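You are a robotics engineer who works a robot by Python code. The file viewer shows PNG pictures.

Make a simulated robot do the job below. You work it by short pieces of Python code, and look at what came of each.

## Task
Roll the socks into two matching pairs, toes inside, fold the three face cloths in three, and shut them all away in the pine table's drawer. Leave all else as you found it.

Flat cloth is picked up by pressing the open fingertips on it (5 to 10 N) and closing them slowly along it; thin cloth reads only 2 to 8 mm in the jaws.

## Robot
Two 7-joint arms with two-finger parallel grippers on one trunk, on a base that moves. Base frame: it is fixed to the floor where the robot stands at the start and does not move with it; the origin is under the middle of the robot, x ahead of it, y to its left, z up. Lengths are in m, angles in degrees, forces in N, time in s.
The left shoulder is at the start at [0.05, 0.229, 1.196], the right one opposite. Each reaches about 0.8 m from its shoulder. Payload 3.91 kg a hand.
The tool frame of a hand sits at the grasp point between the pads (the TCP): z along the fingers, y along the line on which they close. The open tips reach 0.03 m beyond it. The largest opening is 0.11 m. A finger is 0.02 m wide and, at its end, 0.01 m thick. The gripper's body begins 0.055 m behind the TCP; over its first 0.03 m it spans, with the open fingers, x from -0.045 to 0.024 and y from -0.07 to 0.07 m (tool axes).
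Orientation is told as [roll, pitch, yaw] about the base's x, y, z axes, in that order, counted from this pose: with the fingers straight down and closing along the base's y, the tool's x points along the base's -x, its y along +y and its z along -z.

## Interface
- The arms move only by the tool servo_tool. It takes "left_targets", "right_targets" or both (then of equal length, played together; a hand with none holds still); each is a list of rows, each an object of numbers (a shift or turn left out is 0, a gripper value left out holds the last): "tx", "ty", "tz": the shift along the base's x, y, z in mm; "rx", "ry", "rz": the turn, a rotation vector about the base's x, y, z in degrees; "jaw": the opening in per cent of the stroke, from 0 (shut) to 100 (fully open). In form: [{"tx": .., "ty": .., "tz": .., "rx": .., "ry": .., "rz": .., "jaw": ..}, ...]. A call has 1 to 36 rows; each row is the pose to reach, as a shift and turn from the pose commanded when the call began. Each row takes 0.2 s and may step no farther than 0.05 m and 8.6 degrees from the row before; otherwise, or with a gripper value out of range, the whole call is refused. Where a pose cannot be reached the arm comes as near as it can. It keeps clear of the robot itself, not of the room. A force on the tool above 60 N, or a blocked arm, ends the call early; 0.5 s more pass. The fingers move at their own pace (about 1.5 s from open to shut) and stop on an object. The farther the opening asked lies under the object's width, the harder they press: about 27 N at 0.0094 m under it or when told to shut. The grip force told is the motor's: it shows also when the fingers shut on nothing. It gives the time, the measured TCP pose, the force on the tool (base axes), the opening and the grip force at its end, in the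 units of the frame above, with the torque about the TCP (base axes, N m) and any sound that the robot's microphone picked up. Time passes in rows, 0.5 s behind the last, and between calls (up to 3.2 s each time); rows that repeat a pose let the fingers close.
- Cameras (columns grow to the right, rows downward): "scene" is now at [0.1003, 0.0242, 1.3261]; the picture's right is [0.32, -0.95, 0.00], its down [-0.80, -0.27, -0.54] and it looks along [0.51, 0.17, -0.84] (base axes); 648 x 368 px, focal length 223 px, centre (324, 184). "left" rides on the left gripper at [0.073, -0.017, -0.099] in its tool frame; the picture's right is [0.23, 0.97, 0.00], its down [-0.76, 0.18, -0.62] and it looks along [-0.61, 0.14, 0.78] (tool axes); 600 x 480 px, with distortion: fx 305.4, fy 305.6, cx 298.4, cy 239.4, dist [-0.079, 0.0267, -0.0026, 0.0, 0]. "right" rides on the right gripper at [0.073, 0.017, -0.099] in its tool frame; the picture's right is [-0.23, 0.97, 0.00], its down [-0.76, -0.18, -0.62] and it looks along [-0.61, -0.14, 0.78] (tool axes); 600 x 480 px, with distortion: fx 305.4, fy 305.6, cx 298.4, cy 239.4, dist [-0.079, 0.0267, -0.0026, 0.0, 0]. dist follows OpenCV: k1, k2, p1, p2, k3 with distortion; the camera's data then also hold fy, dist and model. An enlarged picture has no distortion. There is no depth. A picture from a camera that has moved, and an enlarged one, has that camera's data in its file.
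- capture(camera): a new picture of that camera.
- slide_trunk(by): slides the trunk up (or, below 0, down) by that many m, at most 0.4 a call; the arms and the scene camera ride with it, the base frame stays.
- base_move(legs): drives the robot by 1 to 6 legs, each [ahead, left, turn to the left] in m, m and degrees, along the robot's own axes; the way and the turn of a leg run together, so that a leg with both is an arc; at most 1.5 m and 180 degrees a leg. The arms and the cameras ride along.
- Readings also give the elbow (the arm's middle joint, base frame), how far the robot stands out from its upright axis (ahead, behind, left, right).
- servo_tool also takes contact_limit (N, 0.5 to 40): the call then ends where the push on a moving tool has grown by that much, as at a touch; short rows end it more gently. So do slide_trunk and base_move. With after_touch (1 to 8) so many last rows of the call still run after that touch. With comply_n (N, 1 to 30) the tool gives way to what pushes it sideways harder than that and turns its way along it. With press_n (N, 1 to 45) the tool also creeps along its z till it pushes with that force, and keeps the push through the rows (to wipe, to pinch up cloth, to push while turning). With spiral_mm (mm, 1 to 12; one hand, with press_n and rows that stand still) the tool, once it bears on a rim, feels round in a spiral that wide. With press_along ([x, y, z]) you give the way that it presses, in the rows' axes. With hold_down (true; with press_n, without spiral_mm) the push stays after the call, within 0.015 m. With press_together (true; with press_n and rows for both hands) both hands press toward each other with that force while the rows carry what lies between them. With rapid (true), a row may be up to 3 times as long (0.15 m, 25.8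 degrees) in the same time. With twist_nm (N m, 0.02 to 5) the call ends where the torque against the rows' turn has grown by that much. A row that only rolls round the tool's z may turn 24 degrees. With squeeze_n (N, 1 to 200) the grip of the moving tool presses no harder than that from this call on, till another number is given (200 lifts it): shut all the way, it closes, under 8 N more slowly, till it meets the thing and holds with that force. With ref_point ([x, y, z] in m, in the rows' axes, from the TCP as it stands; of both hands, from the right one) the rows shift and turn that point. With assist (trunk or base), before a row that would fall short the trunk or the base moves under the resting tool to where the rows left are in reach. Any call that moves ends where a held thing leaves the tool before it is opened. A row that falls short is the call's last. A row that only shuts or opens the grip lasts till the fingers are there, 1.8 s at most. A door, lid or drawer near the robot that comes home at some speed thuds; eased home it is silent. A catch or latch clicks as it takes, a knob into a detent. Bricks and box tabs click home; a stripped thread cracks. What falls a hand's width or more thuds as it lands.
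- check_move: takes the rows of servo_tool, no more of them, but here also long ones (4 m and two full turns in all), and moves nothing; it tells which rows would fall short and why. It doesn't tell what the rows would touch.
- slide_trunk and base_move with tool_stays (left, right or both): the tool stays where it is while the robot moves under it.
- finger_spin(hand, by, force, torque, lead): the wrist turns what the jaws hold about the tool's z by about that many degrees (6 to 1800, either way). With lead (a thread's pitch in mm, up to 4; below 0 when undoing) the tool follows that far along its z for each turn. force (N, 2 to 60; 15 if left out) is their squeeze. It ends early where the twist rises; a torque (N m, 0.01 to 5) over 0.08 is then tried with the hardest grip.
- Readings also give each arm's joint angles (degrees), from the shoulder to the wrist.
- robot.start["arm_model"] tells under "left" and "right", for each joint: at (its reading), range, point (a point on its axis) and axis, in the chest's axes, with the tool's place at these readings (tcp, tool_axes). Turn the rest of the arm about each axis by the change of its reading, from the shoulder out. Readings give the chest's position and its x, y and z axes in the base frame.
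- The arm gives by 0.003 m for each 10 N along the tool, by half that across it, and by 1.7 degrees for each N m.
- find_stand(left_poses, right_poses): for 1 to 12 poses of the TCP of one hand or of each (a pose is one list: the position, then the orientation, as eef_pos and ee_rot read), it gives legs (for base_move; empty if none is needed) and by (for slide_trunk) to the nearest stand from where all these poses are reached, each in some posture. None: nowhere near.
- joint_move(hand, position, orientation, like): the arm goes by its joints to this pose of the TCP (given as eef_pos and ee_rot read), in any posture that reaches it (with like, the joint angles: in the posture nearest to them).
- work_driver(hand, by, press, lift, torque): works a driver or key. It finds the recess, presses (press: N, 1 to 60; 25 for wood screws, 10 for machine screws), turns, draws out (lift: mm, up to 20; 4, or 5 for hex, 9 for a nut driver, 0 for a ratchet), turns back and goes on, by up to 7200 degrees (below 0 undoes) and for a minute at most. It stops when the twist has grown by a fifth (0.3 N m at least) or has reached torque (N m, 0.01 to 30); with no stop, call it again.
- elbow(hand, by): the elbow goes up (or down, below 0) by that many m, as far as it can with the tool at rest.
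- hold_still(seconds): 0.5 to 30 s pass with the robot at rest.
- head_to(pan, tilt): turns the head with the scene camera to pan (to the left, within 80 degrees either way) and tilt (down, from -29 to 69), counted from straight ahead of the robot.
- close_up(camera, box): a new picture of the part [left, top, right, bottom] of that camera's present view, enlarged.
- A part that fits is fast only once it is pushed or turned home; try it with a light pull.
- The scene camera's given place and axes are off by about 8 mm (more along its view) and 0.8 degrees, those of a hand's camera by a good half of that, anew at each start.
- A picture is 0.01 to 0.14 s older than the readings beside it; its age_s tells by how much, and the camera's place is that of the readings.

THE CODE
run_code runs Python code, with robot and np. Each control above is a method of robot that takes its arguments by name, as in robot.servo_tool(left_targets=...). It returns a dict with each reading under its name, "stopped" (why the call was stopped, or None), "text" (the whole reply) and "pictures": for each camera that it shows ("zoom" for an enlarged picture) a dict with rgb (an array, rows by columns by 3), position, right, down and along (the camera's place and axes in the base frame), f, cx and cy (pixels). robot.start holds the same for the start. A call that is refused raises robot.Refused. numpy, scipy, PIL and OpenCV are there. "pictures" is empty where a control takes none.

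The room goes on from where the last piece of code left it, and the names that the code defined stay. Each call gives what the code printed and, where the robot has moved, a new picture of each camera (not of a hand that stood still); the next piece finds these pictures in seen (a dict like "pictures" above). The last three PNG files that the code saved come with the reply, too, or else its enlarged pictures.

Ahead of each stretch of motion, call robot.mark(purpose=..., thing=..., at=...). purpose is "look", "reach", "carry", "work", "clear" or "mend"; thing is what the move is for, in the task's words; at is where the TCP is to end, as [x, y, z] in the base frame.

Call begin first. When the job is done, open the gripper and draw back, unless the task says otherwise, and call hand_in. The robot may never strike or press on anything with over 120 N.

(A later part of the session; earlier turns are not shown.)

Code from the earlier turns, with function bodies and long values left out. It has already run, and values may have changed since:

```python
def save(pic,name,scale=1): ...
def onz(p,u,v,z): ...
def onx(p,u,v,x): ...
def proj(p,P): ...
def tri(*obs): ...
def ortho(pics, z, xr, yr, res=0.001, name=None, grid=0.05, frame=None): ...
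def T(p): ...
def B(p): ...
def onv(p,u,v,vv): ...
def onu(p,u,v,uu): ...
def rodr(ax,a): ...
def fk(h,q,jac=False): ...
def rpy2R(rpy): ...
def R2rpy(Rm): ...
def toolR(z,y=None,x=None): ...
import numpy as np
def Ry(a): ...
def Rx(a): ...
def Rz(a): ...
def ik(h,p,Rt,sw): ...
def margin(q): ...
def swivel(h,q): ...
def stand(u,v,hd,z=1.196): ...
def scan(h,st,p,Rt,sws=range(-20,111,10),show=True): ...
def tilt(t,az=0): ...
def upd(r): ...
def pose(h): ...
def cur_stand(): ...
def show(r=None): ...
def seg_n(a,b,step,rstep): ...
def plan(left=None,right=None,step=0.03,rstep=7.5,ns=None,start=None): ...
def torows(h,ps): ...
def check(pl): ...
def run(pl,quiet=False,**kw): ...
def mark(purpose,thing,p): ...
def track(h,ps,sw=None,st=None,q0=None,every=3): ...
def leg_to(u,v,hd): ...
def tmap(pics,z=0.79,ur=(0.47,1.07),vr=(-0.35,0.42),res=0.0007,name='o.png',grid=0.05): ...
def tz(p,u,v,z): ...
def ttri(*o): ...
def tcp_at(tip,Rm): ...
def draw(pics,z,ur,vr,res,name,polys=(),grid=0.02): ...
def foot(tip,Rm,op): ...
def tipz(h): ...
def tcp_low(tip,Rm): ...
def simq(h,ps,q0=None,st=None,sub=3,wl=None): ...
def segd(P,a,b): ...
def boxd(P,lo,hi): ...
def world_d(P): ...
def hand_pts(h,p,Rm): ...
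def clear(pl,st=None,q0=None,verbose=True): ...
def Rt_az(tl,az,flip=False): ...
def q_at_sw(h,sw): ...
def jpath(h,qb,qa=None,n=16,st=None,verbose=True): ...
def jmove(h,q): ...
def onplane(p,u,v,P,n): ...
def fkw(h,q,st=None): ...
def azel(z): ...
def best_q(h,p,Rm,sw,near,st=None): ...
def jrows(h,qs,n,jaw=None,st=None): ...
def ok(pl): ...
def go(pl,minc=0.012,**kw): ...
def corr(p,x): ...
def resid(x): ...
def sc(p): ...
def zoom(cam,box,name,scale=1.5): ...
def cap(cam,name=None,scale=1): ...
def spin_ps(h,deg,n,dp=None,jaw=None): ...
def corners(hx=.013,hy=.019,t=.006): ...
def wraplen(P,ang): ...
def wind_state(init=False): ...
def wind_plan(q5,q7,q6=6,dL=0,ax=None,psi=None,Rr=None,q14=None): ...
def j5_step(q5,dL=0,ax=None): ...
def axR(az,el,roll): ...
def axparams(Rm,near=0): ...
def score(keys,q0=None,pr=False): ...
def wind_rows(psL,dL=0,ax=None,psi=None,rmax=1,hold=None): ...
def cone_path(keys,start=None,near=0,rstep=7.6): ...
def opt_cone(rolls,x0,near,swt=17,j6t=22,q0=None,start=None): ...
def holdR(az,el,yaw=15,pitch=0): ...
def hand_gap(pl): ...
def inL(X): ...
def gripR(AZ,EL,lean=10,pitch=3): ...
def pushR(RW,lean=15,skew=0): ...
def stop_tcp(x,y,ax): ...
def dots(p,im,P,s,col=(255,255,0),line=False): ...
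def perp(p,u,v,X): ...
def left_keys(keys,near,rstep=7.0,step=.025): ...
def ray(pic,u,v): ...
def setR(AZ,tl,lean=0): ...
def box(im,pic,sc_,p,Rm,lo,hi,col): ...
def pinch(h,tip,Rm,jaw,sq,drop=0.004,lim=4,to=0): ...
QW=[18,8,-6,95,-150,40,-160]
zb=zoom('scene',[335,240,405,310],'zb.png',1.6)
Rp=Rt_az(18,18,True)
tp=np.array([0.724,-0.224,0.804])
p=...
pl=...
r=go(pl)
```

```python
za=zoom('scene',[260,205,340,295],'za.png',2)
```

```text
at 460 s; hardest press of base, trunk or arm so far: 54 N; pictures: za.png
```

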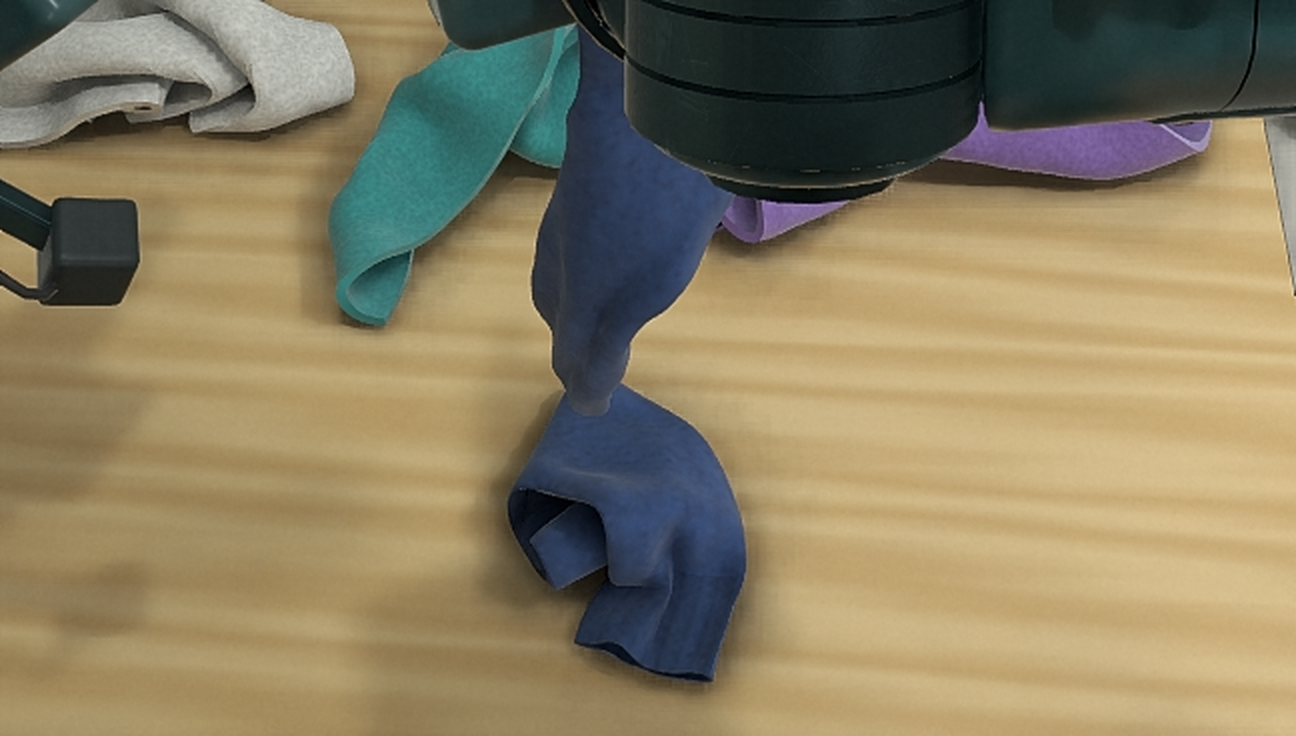

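```python
pl=plan(right=[((0.785,-0.175,1.135),Rt_az(62,30,True))],step=.022)
mark('mend','blue socks',(0.785,-0.175,1.135))
r=go(pl); robot.hold_still(seconds=0.6)
za=zoom('scene',[300,150,400,270],'za.png',2); l0=cap('left','l0.png',1)
```

```text
right clear (0.242, 'body', 'back', 7) margin 26 err 0.000 end q [  75   51  -82  112   29  -48 -119] E [ 0.52 -0.54  1.23]
8 rows; every row is in reach
left p [0.7699 0.1499 1.0324] z [ 0.95 -0.17 -0.28] x [-0.32 -0.58 -0.75] open 0.0079 grip 0.0 F [-0.4 -1.9 -1. ] q [  18   11   -9   95 -150   38 -156] E [0.304 0.178 0.994] sw 15
right p [ 0.7853 -0.1749  1.1345] z [ 0.76  0.44 -0.47] x [0.41 0.23 0.88] open 0.0046 grip 14.1 F [-1.2  1.5 -1.2] q [  75   51  -82  112   29  -48 -119] E [ 0.521 -0.536  1.225] sw 84
t 461.9 chest [ 0.1911 -0.1304  1.2776] hd [0.2177, -0.0772, 25.6] out [0.65, 0.3, 0.34, 0.52]
  > right joints allow a turn about the tool's z of: [310.0, -110.0]
  > hardest press of base, trunk or arm so far: 54 N
  > stops so far: 1
at 463 s; hardest press of base, trunk or arm so far: 54 N; pictures: scene, right, za.png, l0.png
```

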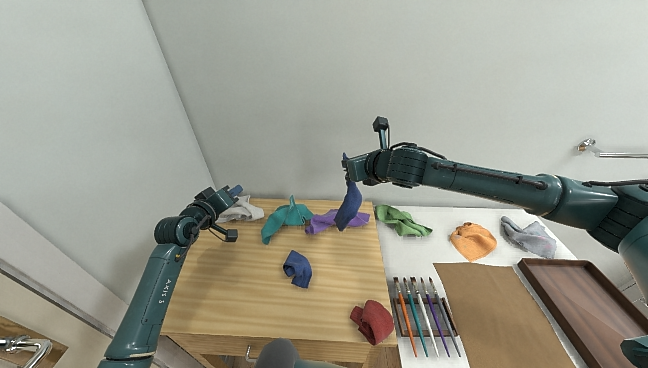

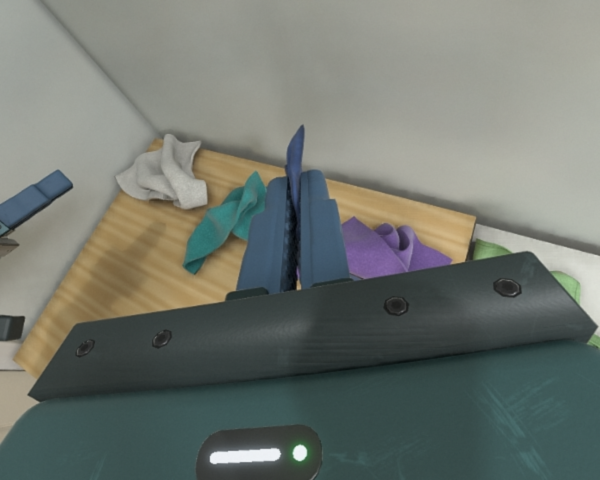

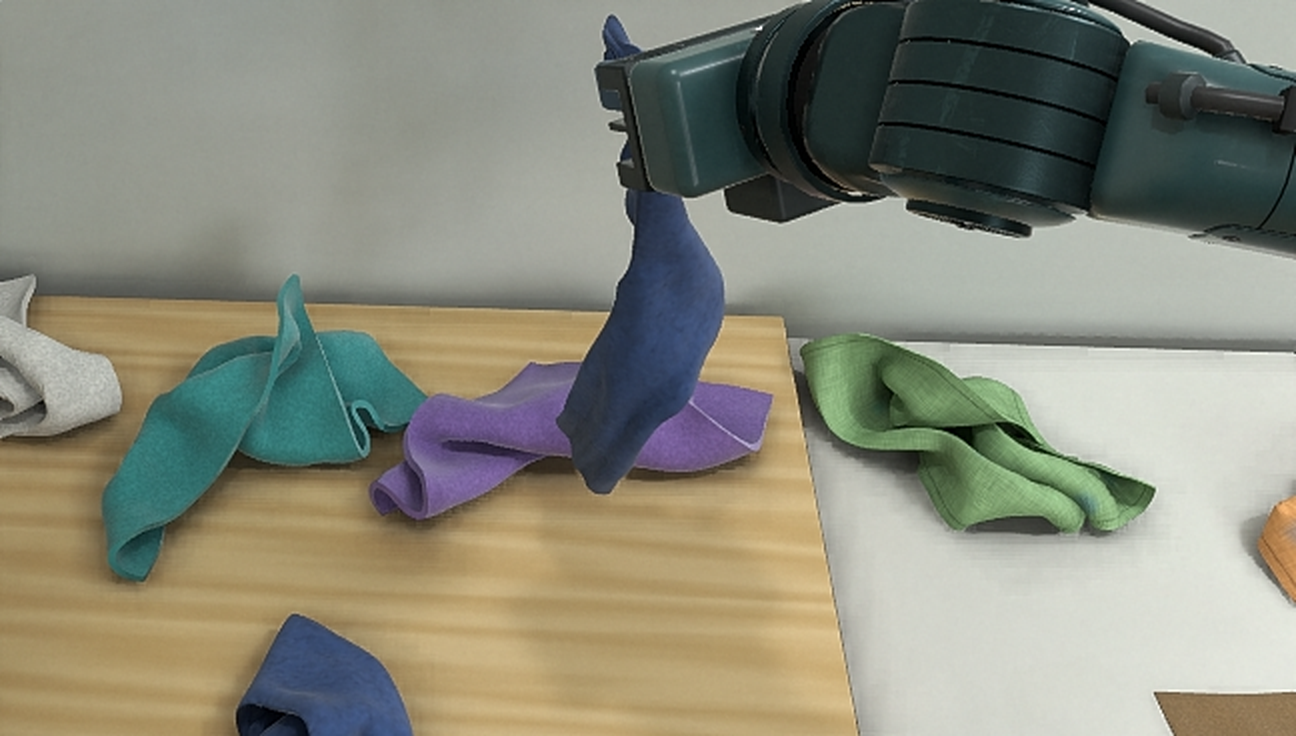

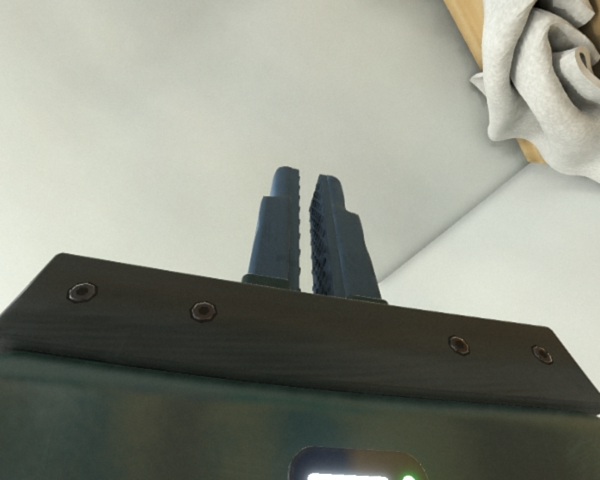

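```python
pl=plan(right=[((0.785,-0.175,1.08),Rt_az(55,22,True)),((0.69,-0.195,0.995),Rt_az(40,15,True)),((0.595,-0.16,0.92),Rt_az(25,5,True)),((0.515,-0.095,0.85),Rt_az(12,-5,True))],step=.018)
w,res=clear(pl); print([round(swivel('right',o[0])) for o in res['right'][::3]])
mark('mend','blue socks',(0.515,-0.095,0.85))
r=go(pl)
za=zoom('scene',[270,215,400,335],'za.png',2)
```

```text
right clear (0.098, 'body', 'table', 25) margin 24 err 0.000 end q [ 45  19 -91 105  33 -90 -77] E [ 0.5  -0.39  1.07]
[84, 84, 84, 84, 83, 79, 75, 70, 64]
  right clear (0.098, 'body', 'table', 25) margin 24 err 0.000 end q [ 45  19 -91 105  33 -90 -77] E [ 0.5  -0.39  1.07]
26 rows; every row is in reach
left p [0.7699 0.1499 1.0324] z [ 0.95 -0.17 -0.28] x [-0.32 -0.58 -0.75] open 0.0079 grip 0.0 F [-0.5 -2.  -1. ] q [  18   11   -9   95 -150   38 -156] E [0.304 0.178 0.995] sw 15
right p [ 0.5149 -0.0946  0.8499] z [ 0.2  -0.02 -0.98] x [ 0.98 -0.08  0.2 ] open 0.0045 grip 13.5 F [-0.5  0.5 -0.9] q [ 46  18 -92 105  34 -89 -76] E [ 0.506 -0.389  1.069] sw 63
t 469.2 chest [ 0.1911 -0.1304  1.2778] hd [0.2177, -0.0772, 25.6] out [0.65, 0.3, 0.34, 0.36]
  > right joints allow a turn about the tool's z of: [170.0, -130.0]
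  > hardest press of base, trunk or arm so far: 54 N
  > stops so far: 1
at 469 s; hardest press of base, trunk or arm so far: 54 N; pictures: scene, right, za.png
```

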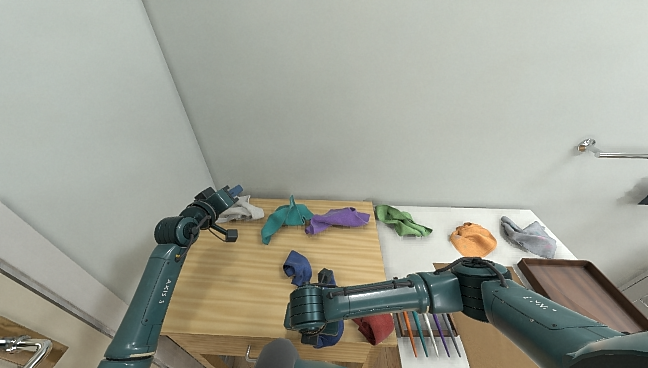

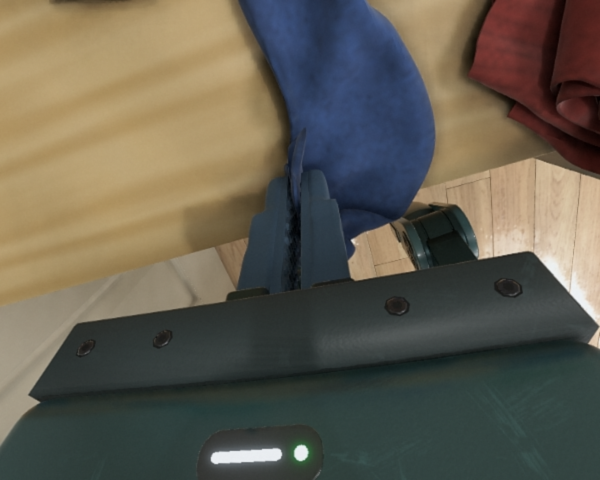

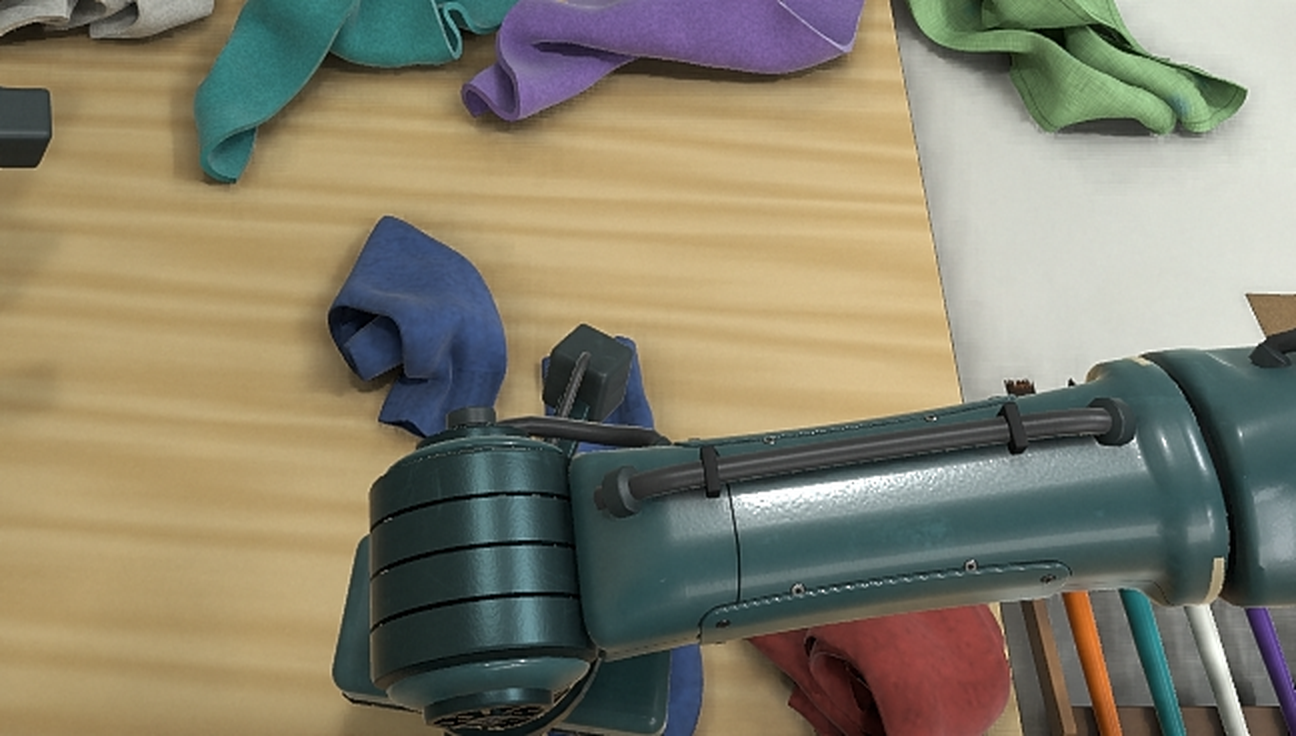

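```python
pl=plan(right=[((0.545,-0.055,0.86),Rt_az(12,25,True)),((0.55,0.02,0.845),Rt_az(12,60,True))],step=.018)
w,res=clear(pl)
r=go(pl)
za=zoom('scene',[250,225,400,345],'za.png',2)
```

```text
right clear (0.088, 'body', 'table', 8) margin 27 err 0.001 end q [  58    4  -99   83   52  -67 -142] E [ 0.54 -0.3   1.11]
  right clear (0.088, 'body', 'table', 8) margin 27 err 0.001 end q [  58    4  -99   83   52  -67 -142] E [ 0.54 -0.3   1.11]
9 rows; every row is in reach
left p [0.7698 0.1498 1.0324] z [ 0.95 -0.17 -0.28] x [-0.32 -0.58 -0.75] open 0.0079 grip 0.1 F [-0.7 -2.  -0.9] q [  18   11   -9   95 -150   38 -156] E [0.304 0.178 0.995] sw 15
right p [0.5503 0.02   0.8456] z [ 0.1   0.19 -0.98] x [0.49 0.85 0.21] open 0.0043 grip 13.0 F [-0.2  0.9 -1. ] q [  58    4  -99   83   52  -66 -143] E [ 0.54  -0.304  1.113] sw 76
t 471.4 chest [ 0.1911 -0.1304  1.2778] hd [0.2177, -0.0772, 25.6] out [0.65, 0.3, 0.34, 0.3]
  > right joints allow a turn about the tool's z of: [210.0, -40.0]
  > hardest press of base, trunk or arm so far: 54 N
  > stops so far: 1
at 471 s; hardest press of base, trunk or arm so far: 54 N; pictures: scene, right, za.png
```

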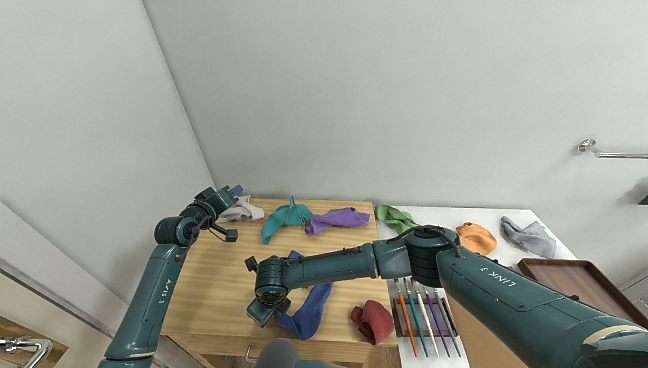

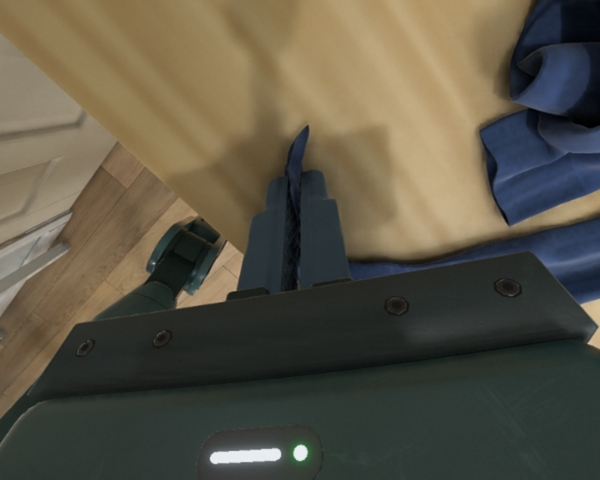

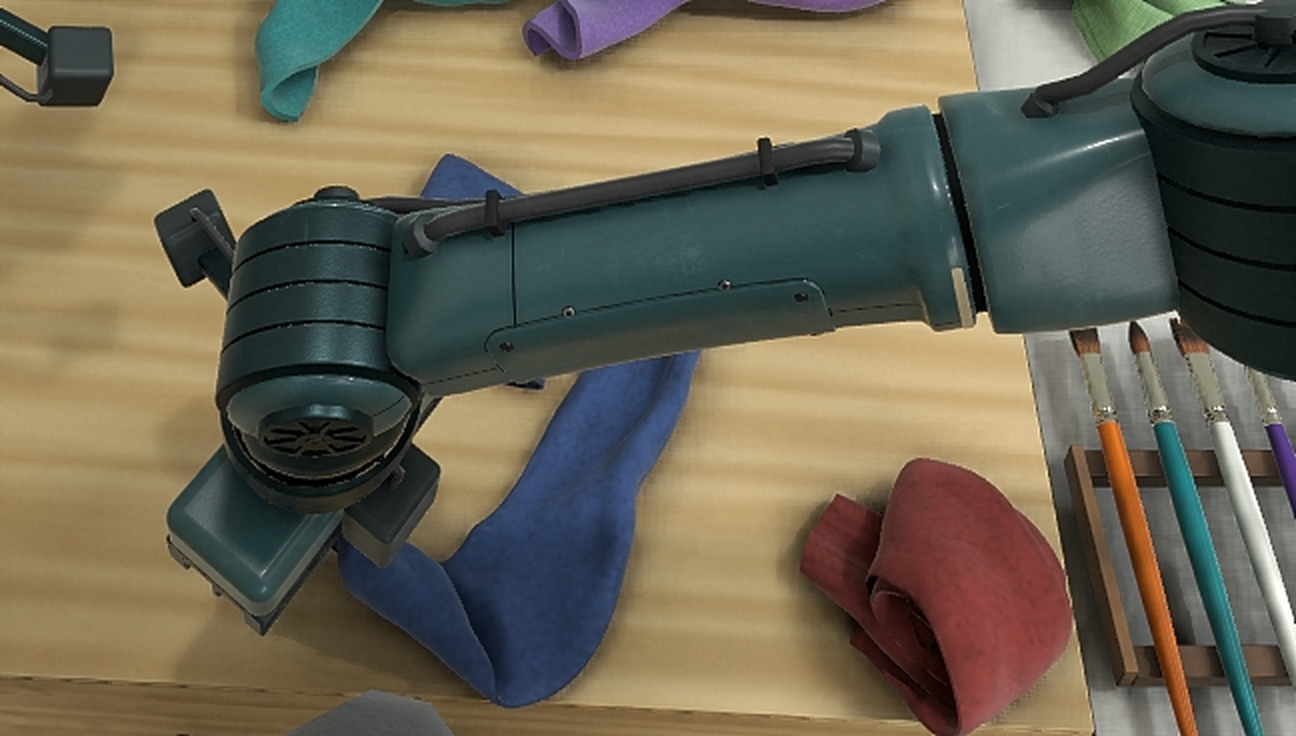

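```python
Rr=Rt_az(12,72,True)
pl=plan(right=[((0.535,0.058,0.842),Rr,0),((0.535,0.058,0.843),Rr,40),((0.55,0.05,0.90),Rt_az(12,60,True),60),((0.66,-0.20,0.97),Rt_az(20,0,True),70)],step=.025,ns=[4,3,0,0])
r=go(pl)
za=zoom('scene',[235,225,400,345],'za.png',2); tmap([za],0.805,(0.48,0.78),(-0.2,0.13),0.0004,'o.png',0.02)
```

```text
right clear (0.085, 'body', 'table', 3) margin 17 err 0.001 end q [ 64  41 -85 113  48 -84 -97] E [ 0.53 -0.49  1.17]
22 rows; every row is in reach
left p [0.7698 0.15   1.0324] z [ 0.95 -0.17 -0.28] x [-0.32 -0.58 -0.75] open 0.0079 grip 0.2 F [-0.5 -1.8 -0.9] q [  18   11   -9   95 -150   38 -156] E [0.304 0.178 0.995] sw 15
right p [ 0.6593 -0.2006  0.9696] z [ 0.34 -0.   -0.94] x [ 0.94 -0.    0.34] open 0.0775 grip 0.0 F [-0.8  0.6 -1. ] q [ 64  41 -84 113  48 -85 -97] E [ 0.532 -0.493  1.171] sw 80
t 477.0 chest [ 0.1911 -0.1304  1.2778] hd [0.2177, -0.0772, 25.6] out [0.65, 0.3, 0.34, 0.48]
  > right joints allow a turn about the tool's z of: [320.0, -100.0]
  > hardest press of base, trunk or arm so far: 54 N
  > stops so far: 1
at 477 s; hardest press of base, trunk or arm so far: 54 N; pictures: scene, right, za.png, o.png
```

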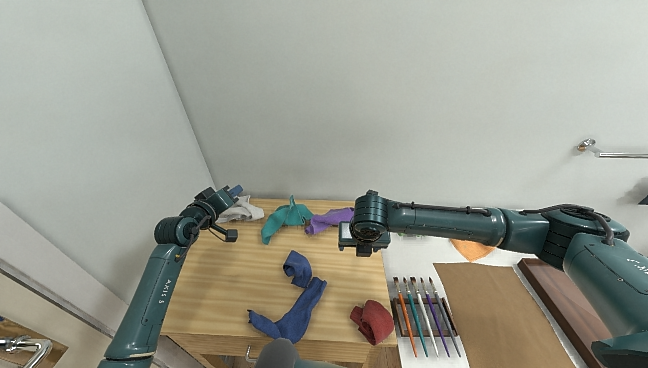

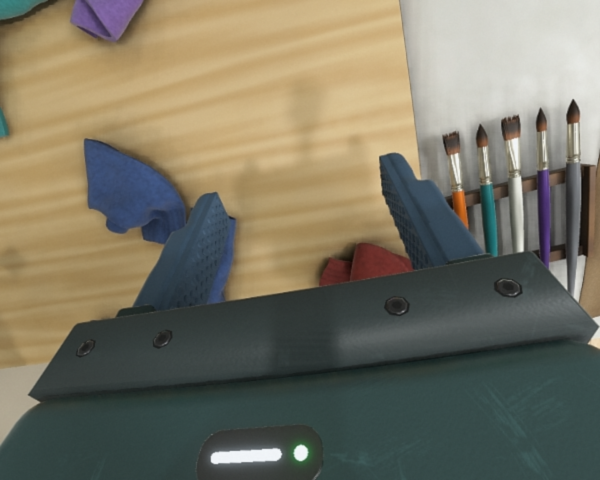

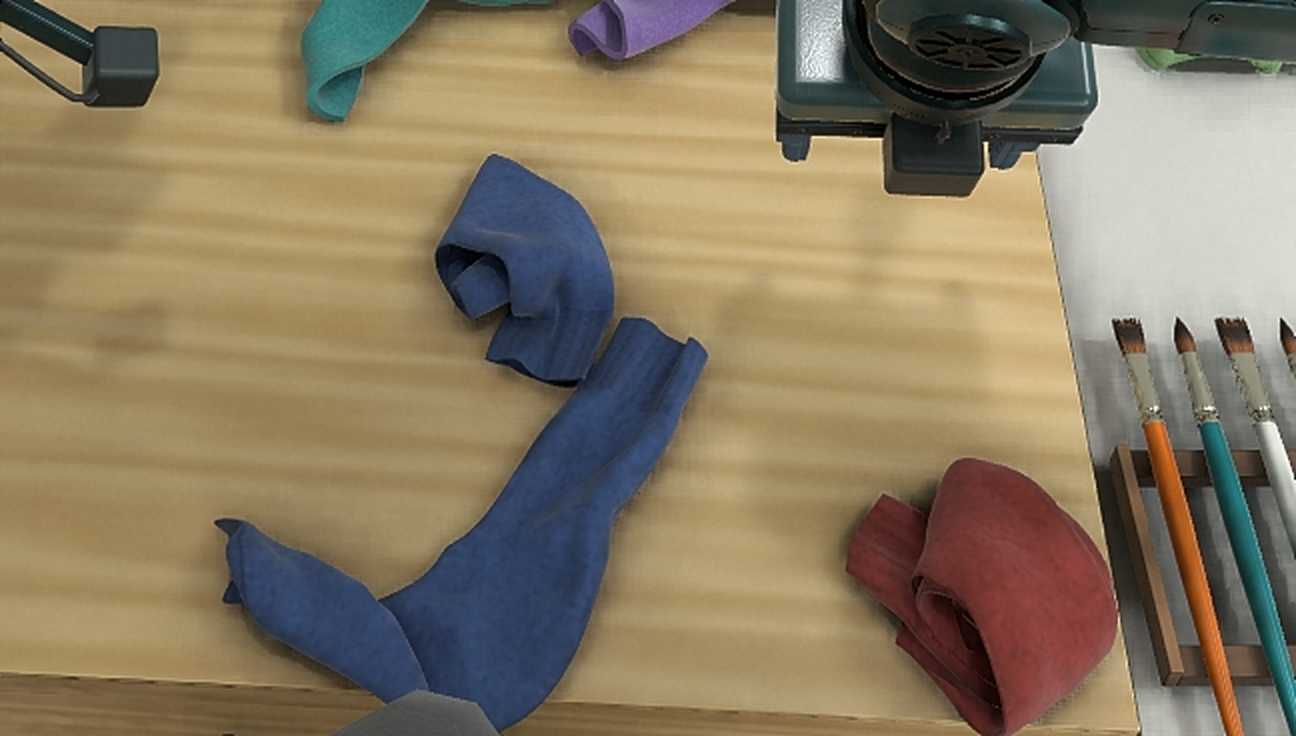

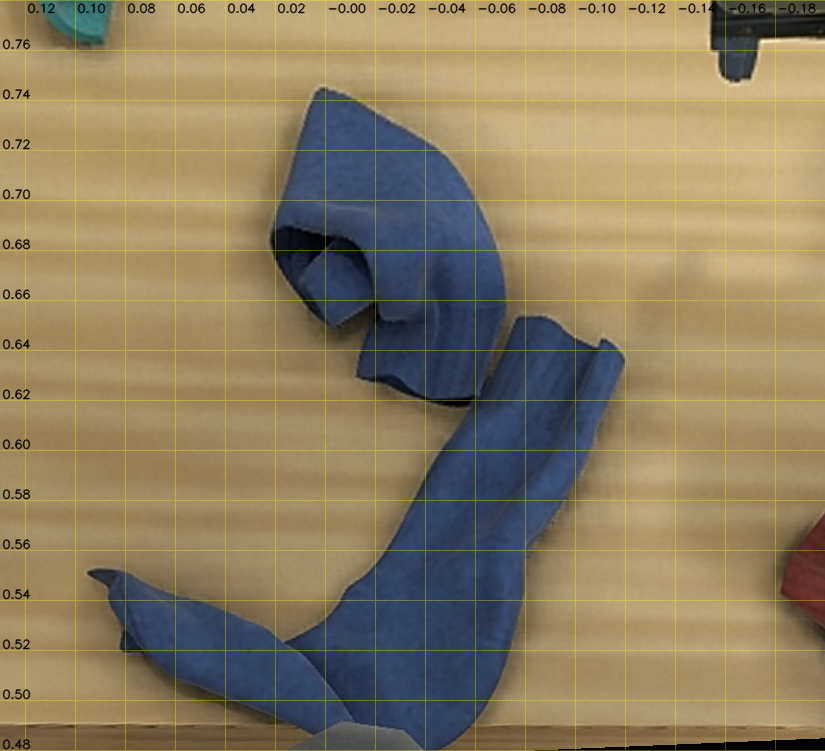

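```python
Rp=Rt_az(52,-12,True); tp=np.array([0.646,-0.040,0.804])
pl=plan(right=[(tcp_low(tp+[-0.02,0,0.045],Rp),Rp,52)]); w,res=clear(pl)
mark('mend','blue socks',tcp_low(tp,Rp))
r=go(pl)
pr=cap('right'); draw([pr],0.808,(0.56,0.76),(-0.14,0.06),0.0003,'o.png',foot(tp,Rp,0.056))
```

```text
right clear (0.073, 'body', 'table', 6) margin 14 err 0.001 end q [  50    0 -103   84    4 -101  -63] E [ 0.51 -0.29  1.08]
  right clear (0.073, 'body', 'table', 6) margin 14 err 0.001 end q [  50    0 -103   84    4 -101  -63] E [ 0.51 -0.29  1.08]
7 rows; every row is in reach
left p [0.7698 0.1498 1.0325] z [ 0.95 -0.17 -0.28] x [-0.32 -0.58 -0.75] open 0.0079 grip 0.0 F [-0.3 -1.7 -1.2] q [  18   11   -9   95 -150   38 -156] E [0.304 0.178 0.995] sw 15
right p [ 0.603  -0.0347  0.8755] z [ 0.77 -0.17 -0.61] x [ 0.6  -0.13  0.79] open 0.0571 grip 0.0 F [-0.9  0.5 -1.4] q [  50    0 -102   84    4 -101  -63] E [ 0.507 -0.287  1.075] sw 68
t 478.9 chest [ 0.1911 -0.1304  1.2779] hd [0.2177, -0.0772, 25.6] out [0.65, 0.3, 0.34, 0.3]
  > right joints allow a turn about the tool's z of: [170.0, -140.0]
  > hardest press of base, trunk or arm so far: 54 N
  > stops so far: 1
at 479 s; hardest press of base, trunk or arm so far: 54 N; pictures: scene, right, o.png
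```

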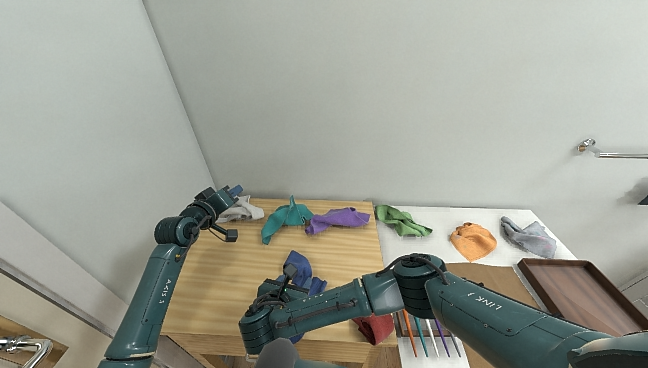

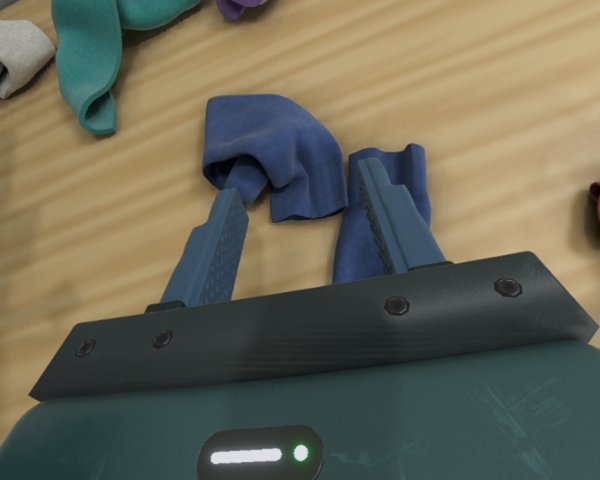

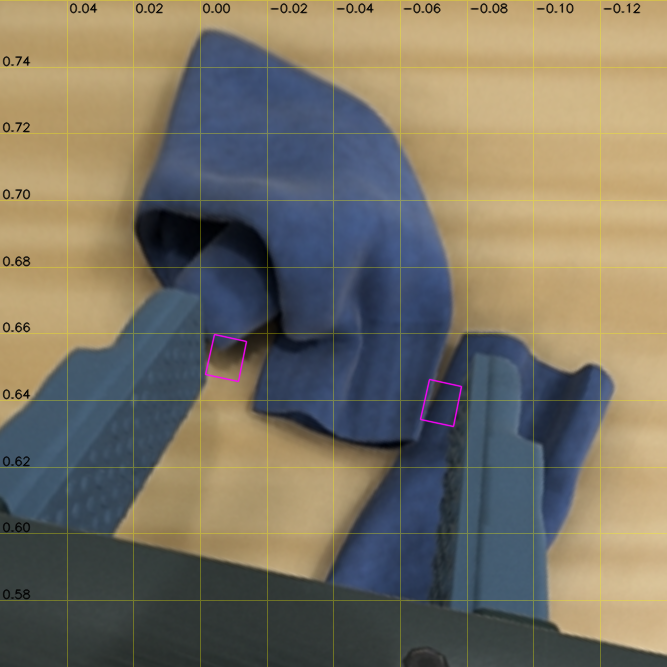

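```python
tp=np.array([0.651,-0.0425,0.804])
r=pinch('right',tp,Rp,43,14,drop=0.004,lim=4)
zr=zoom('right',[180,60,440,300],'zr.png',1.5)
```

```text
touch True 0.8041
left p [0.7699 0.1499 1.0324] z [ 0.95 -0.17 -0.28] x [-0.32 -0.58 -0.75] open 0.0079 grip 0.0 F [-0.4 -1.8 -0.9] q [  18   11   -9   95 -150   38 -156] E [0.304 0.178 0.995] sw 15
right p [ 0.6278 -0.0378  0.8309] z [ 0.77 -0.17 -0.62] x [ 0.6  -0.13  0.79] open 0.0046 grip 15.0 F [-0.8  1.2 -0.5] q [  48   -1 -104   72    2  -91  -62] E [ 0.497 -0.282  1.066] sw 70
t 484.9 chest [ 0.1911 -0.1304  1.2778] hd [0.2177, -0.0772, 25.6] out [0.65, 0.3, 0.34, 0.3]
  > left_mean force: [0.2, -1.87, -0.92]
  > right_mean force: [-1.26, 0.88, -0.4]
  > right joints allow a turn about the tool's z of: [170.0, -140.0]
  > hardest press of base, trunk or arm so far: 54 N
  > stops so far: 1
at 485 s; hardest press of base, trunk or arm so far: 54 N; pictures: scene, right, zr.png
```

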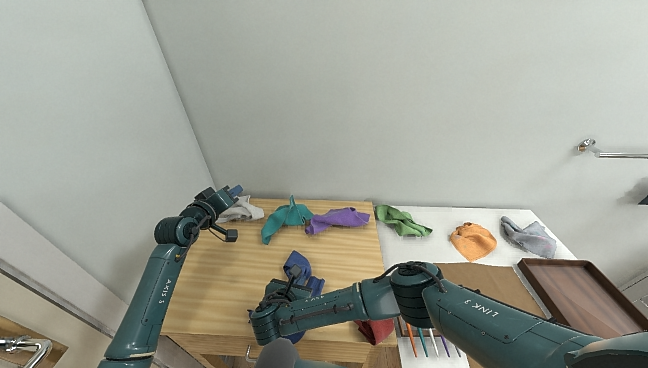

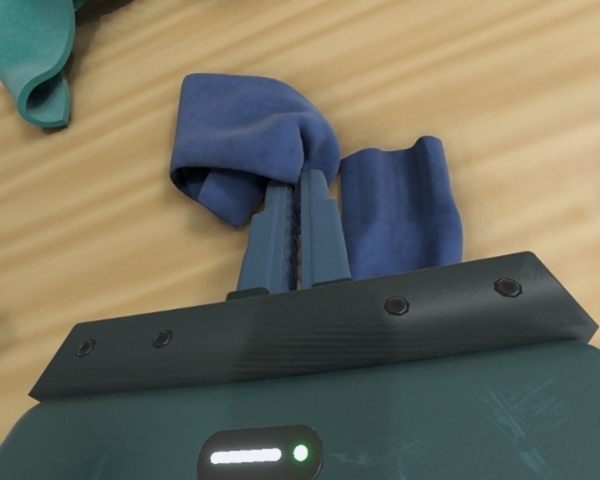

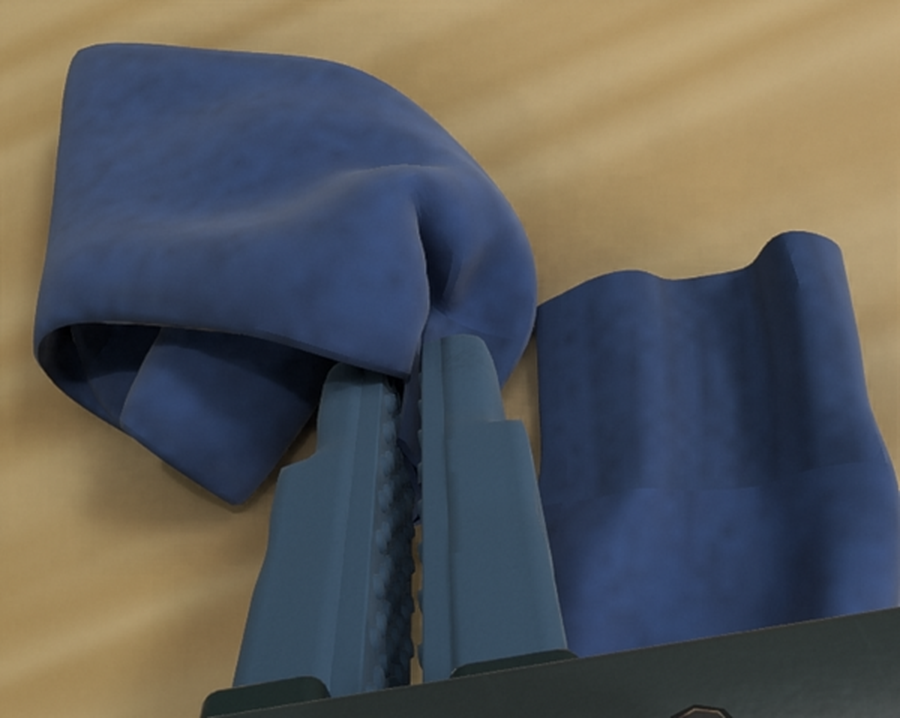

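```python
p,_=pose('right')
pl=plan(right=[(p+[0.02,-0.003,0.04],Rt_az(48,-10,True),0),((0.70,-0.06,1.0),Rt_az(30,-10,True)),((0.71,-0.12,1.10),Rt_az(22,-15,True)),((0.73,-0.27,1.13),Rt_az(22,-20,True))],step=.022)
w,res=clear(pl); g=hand_gap({'left':[pose('left')]*len(pl['right']),'right':pl['right']})
mark('mend','blue socks',(0.73,-0.27,1.13))
if g>0.025: r=go(pl); robot.hold_still(seconds=0.6)
za=zoom('scene',[250,120,450,345],'za.png',2)
```

```text
right clear (0.043, 'body', 'table', 0) margin 7 err 0.001 end q [  71   43  -61  106   58 -107  -99] E [ 0.54 -0.5   1.21]
hand gap 0.053 5
  right clear (0.043, 'body', 'table', 0) margin 7 err 0.001 end q [  71   43  -61  106   58 -107  -99] E [ 0.54 -0.5   1.21]
24 rows; every row is in reach
left p [0.7698 0.1498 1.0325] z [ 0.95 -0.17 -0.28] x [-0.32 -0.58 -0.75] open 0.0079 grip 0.0 F [-0.7 -1.8 -1. ] q [  18   11   -9   95 -150   38 -156] E [0.304 0.178 0.995] sw 15
right p [ 0.7293 -0.2701  1.13  ] z [ 0.35 -0.13 -0.93] x [ 0.87 -0.32  0.37] open 0.0046 grip 14.4 F [-0.9  0.7 -1.4] q [  77   45  -68  106   62 -103  -96] E [ 0.54  -0.51   1.234] sw 75
t 490.1 chest [ 0.1909 -0.1306  1.2784] hd [0.2177, -0.0772, 25.6] out [0.65, 0.3, 0.34, 0.5]
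  > right joints allow a turn about the tool's z of: [270.0, -80.0]
  > hardest press of base, trunk or arm so far: 54 N
  > stops so far: 1
at 491 s; hardest press of base, trunk or arm so far: 54 N; pictures: scene, right, za.png
```

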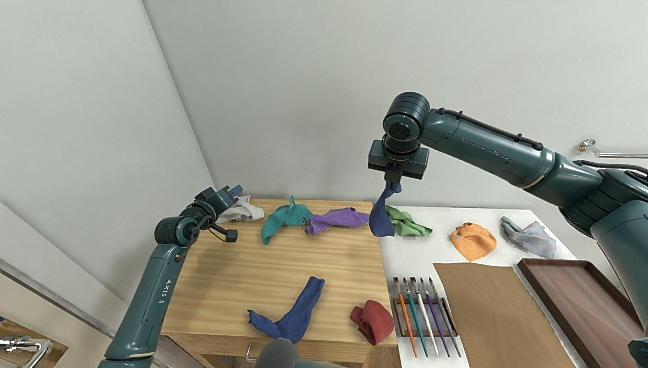

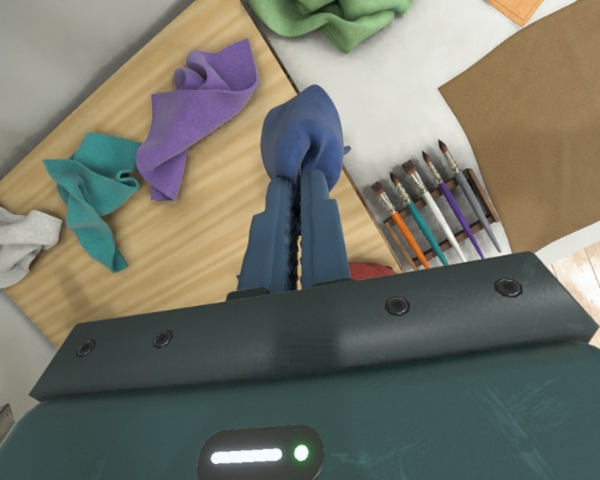

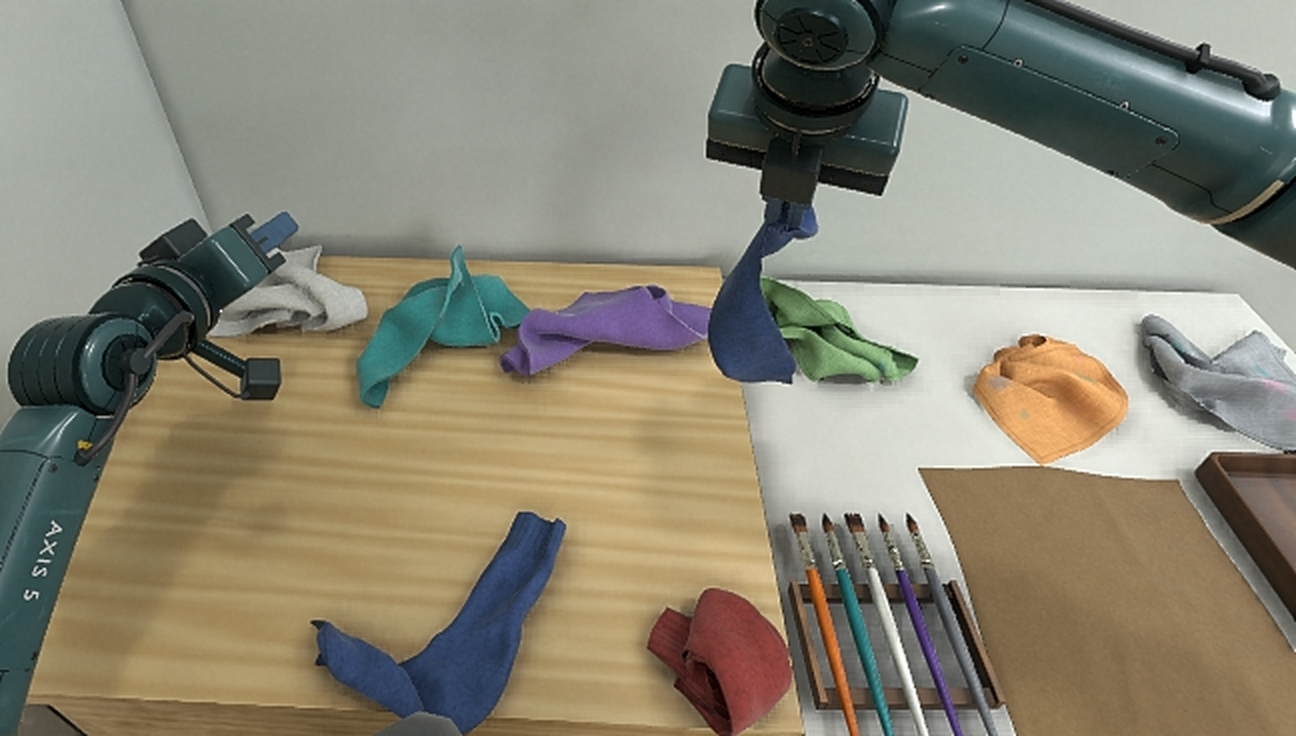

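```python
za=zoom('scene',[355,165,420,245],'za.png',2); zr=zoom('right',[220,60,400,230],'zr.png',1.5)
```

```text
at 494 s; hardest press of base, trunk or arm so far: 54 N; pictures: za.png, zr.png
```

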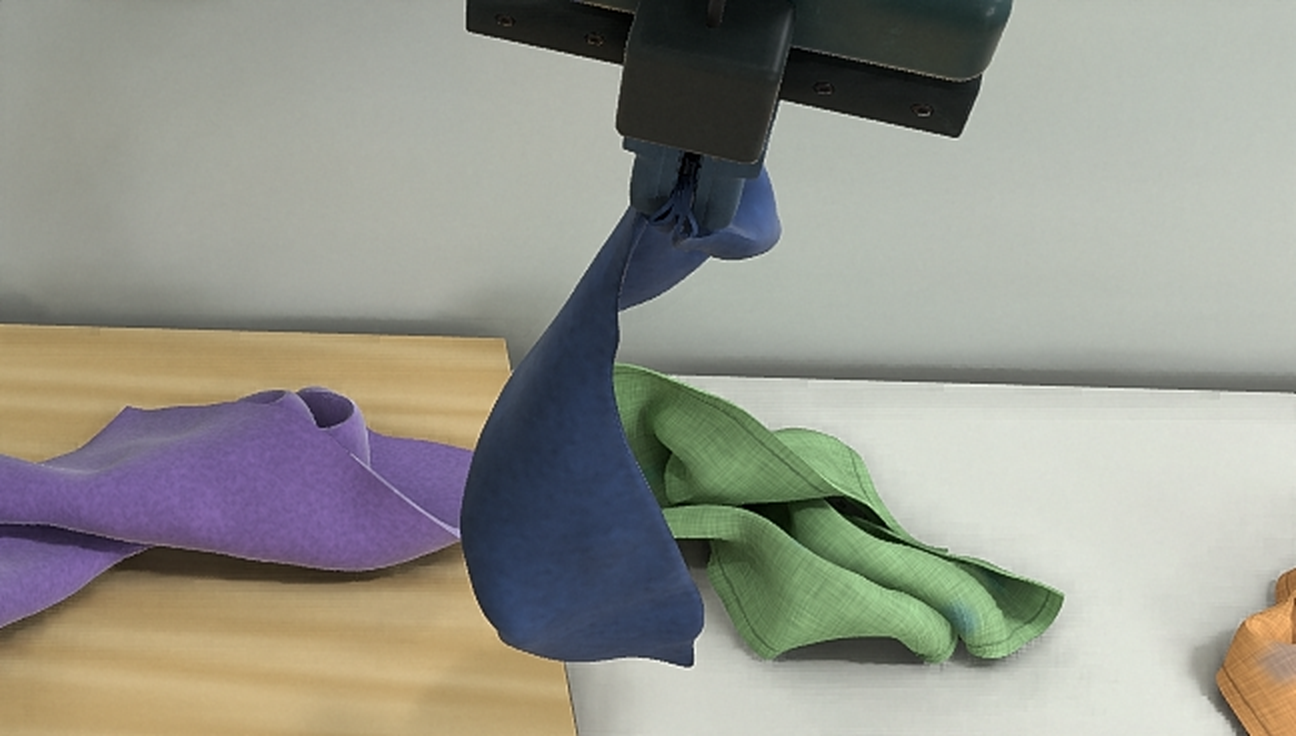

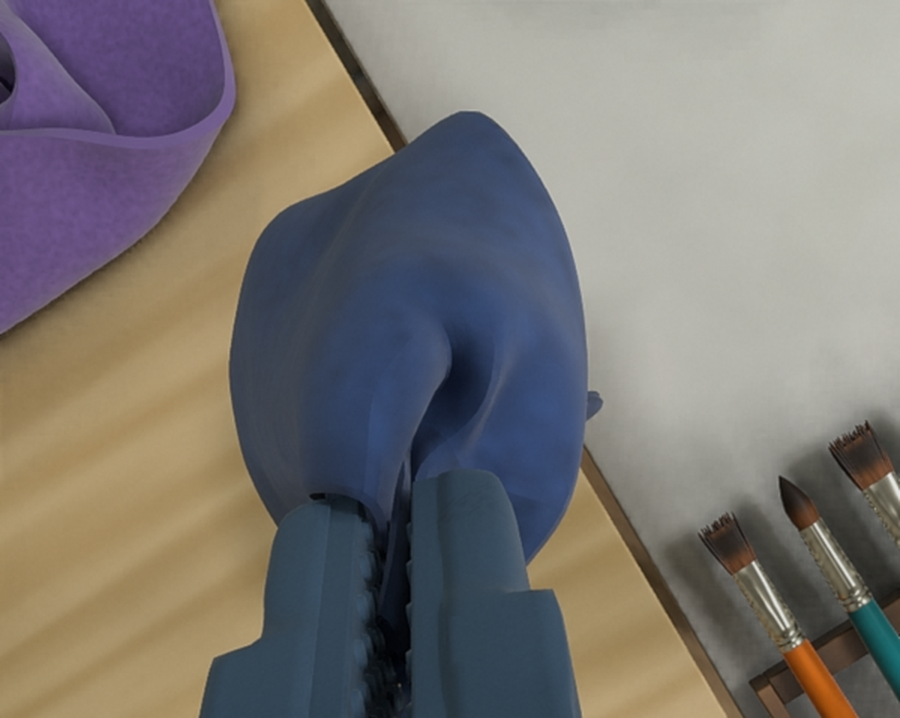

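```python
RpA=Rt_az(25,-25,False); tA=np.array([0.623,-0.088,0.803]); pAh=tcp_low(tA+[0,0,0.055],RpA)
res=scan('left',cur_stand(),pAh,RpA,range(10,61,10))
qA=best_q('left',pAh,RpA,35,[20,0,-50,80,10,-70,20]); print(np.round(qA)); jpath('left',qA)
```

```text
10 [ 14  -1 -40  98   6 -84   7] m22 E [0.29 0.1  0.98]
   20 [ 19   5 -47  98  12 -83  15] m28 E [0.31 0.13 0.99]
   30 [ 25  10 -54  98  17 -81  22] m33 E [0.33 0.16 1.  ]
   30 [  25   10  -54   98 -163   81 -158] m1 E [0.33 0.16 1.  ]
   40 [ 32  13 -62  98  22 -79  29] m36 E [0.36 0.19 1.02]
   40 [  32   13  -62   98 -158   79 -151] m6 E [0.36 0.19 1.02]
   50 [ 39  16 -71  98  27 -76  37] m39 E [0.38 0.21 1.05]
   50 [  39   16  -71   98 -153   76 -143] m11 E [0.38 0.21 1.05]
   60 [ 46  18 -80  98  31 -72  44] m41 E [0.4  0.22 1.07]
   60 [  46   18  -80   98 -149   72 -136] m15 E [0.4  0.22 1.07]
[ 28.  12. -58.  98.  20. -80.  26.]
   [0.77 0.15 1.03] z [ 0.95 -0.17 -0.28] x [-0.32 -0.58 -0.75]
   [0.77 0.06 1.12] z [ 0.92 -0.36  0.18] x [-0.4  -0.89  0.23]
   [0.77 0.04 1.16] z [ 0.91 -0.19  0.37] x [-0.38  0.02  0.93]
   [0.77 0.03 1.1 ] z [ 0.99 -0.    0.11] x [-0.04  0.92  0.39]
   [ 0.73 -0.02  0.99] z [ 0.9  -0.05 -0.44] x [-0.2   0.85 -0.49]
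   [ 0.61 -0.08  0.89] z [ 0.38 -0.18 -0.91] x [-0.82  0.38 -0.42]
left clear (0.051, 'tips', 'table', 15)
at 494 s; hardest press of base, trunk or arm so far: 54 N; pictures: none, as the robot has not moved
```

```python
qA=best_q('left',pAh,RpA,30,qA)
mark('mend','blue socks',tcp_low(tA,RpA))
r=jmove('left',qA)
run(plan(left=[(tcp_low(tA+[0,0,0.04],RpA),RpA,70)],ns=[4]),quiet=True)
pl_=cap('left','l0.png',1); draw([pl_],0.805,(0.54,0.72),(-0.18,0.0),0.0003,'o.png',foot(tA,RpA,0.077))
```

```text
left p [ 0.6111 -0.0828  0.8895] z [ 0.38 -0.18 -0.91] x [-0.82  0.38 -0.42] open 0.0079 grip 0.0 F [-0.1 -0.8 -0.6] q [ 25   9 -54  98  16 -82  22] E [0.332 0.161 1.002] sw 29
right p [ 0.7294 -0.2697  1.1299] z [ 0.35 -0.13 -0.93] x [ 0.87 -0.32  0.37] open 0.0046 grip 14.8 F [-0.9  0.9 -0.9] q [  77   45  -68  106   62 -103  -96] E [ 0.541 -0.51   1.233] sw 75
t 498.3 chest [ 0.1909 -0.1304  1.2779] hd [0.2177, -0.0772, 25.6] out [0.54, 0.3, 0.33, 0.5]
  > hardest press of base, trunk or arm so far: 54 N
  > stops so far: 1
at 500 s; hardest press of base, trunk or arm so far: 54 N; pictures: scene, left, l0.png, o.png
```

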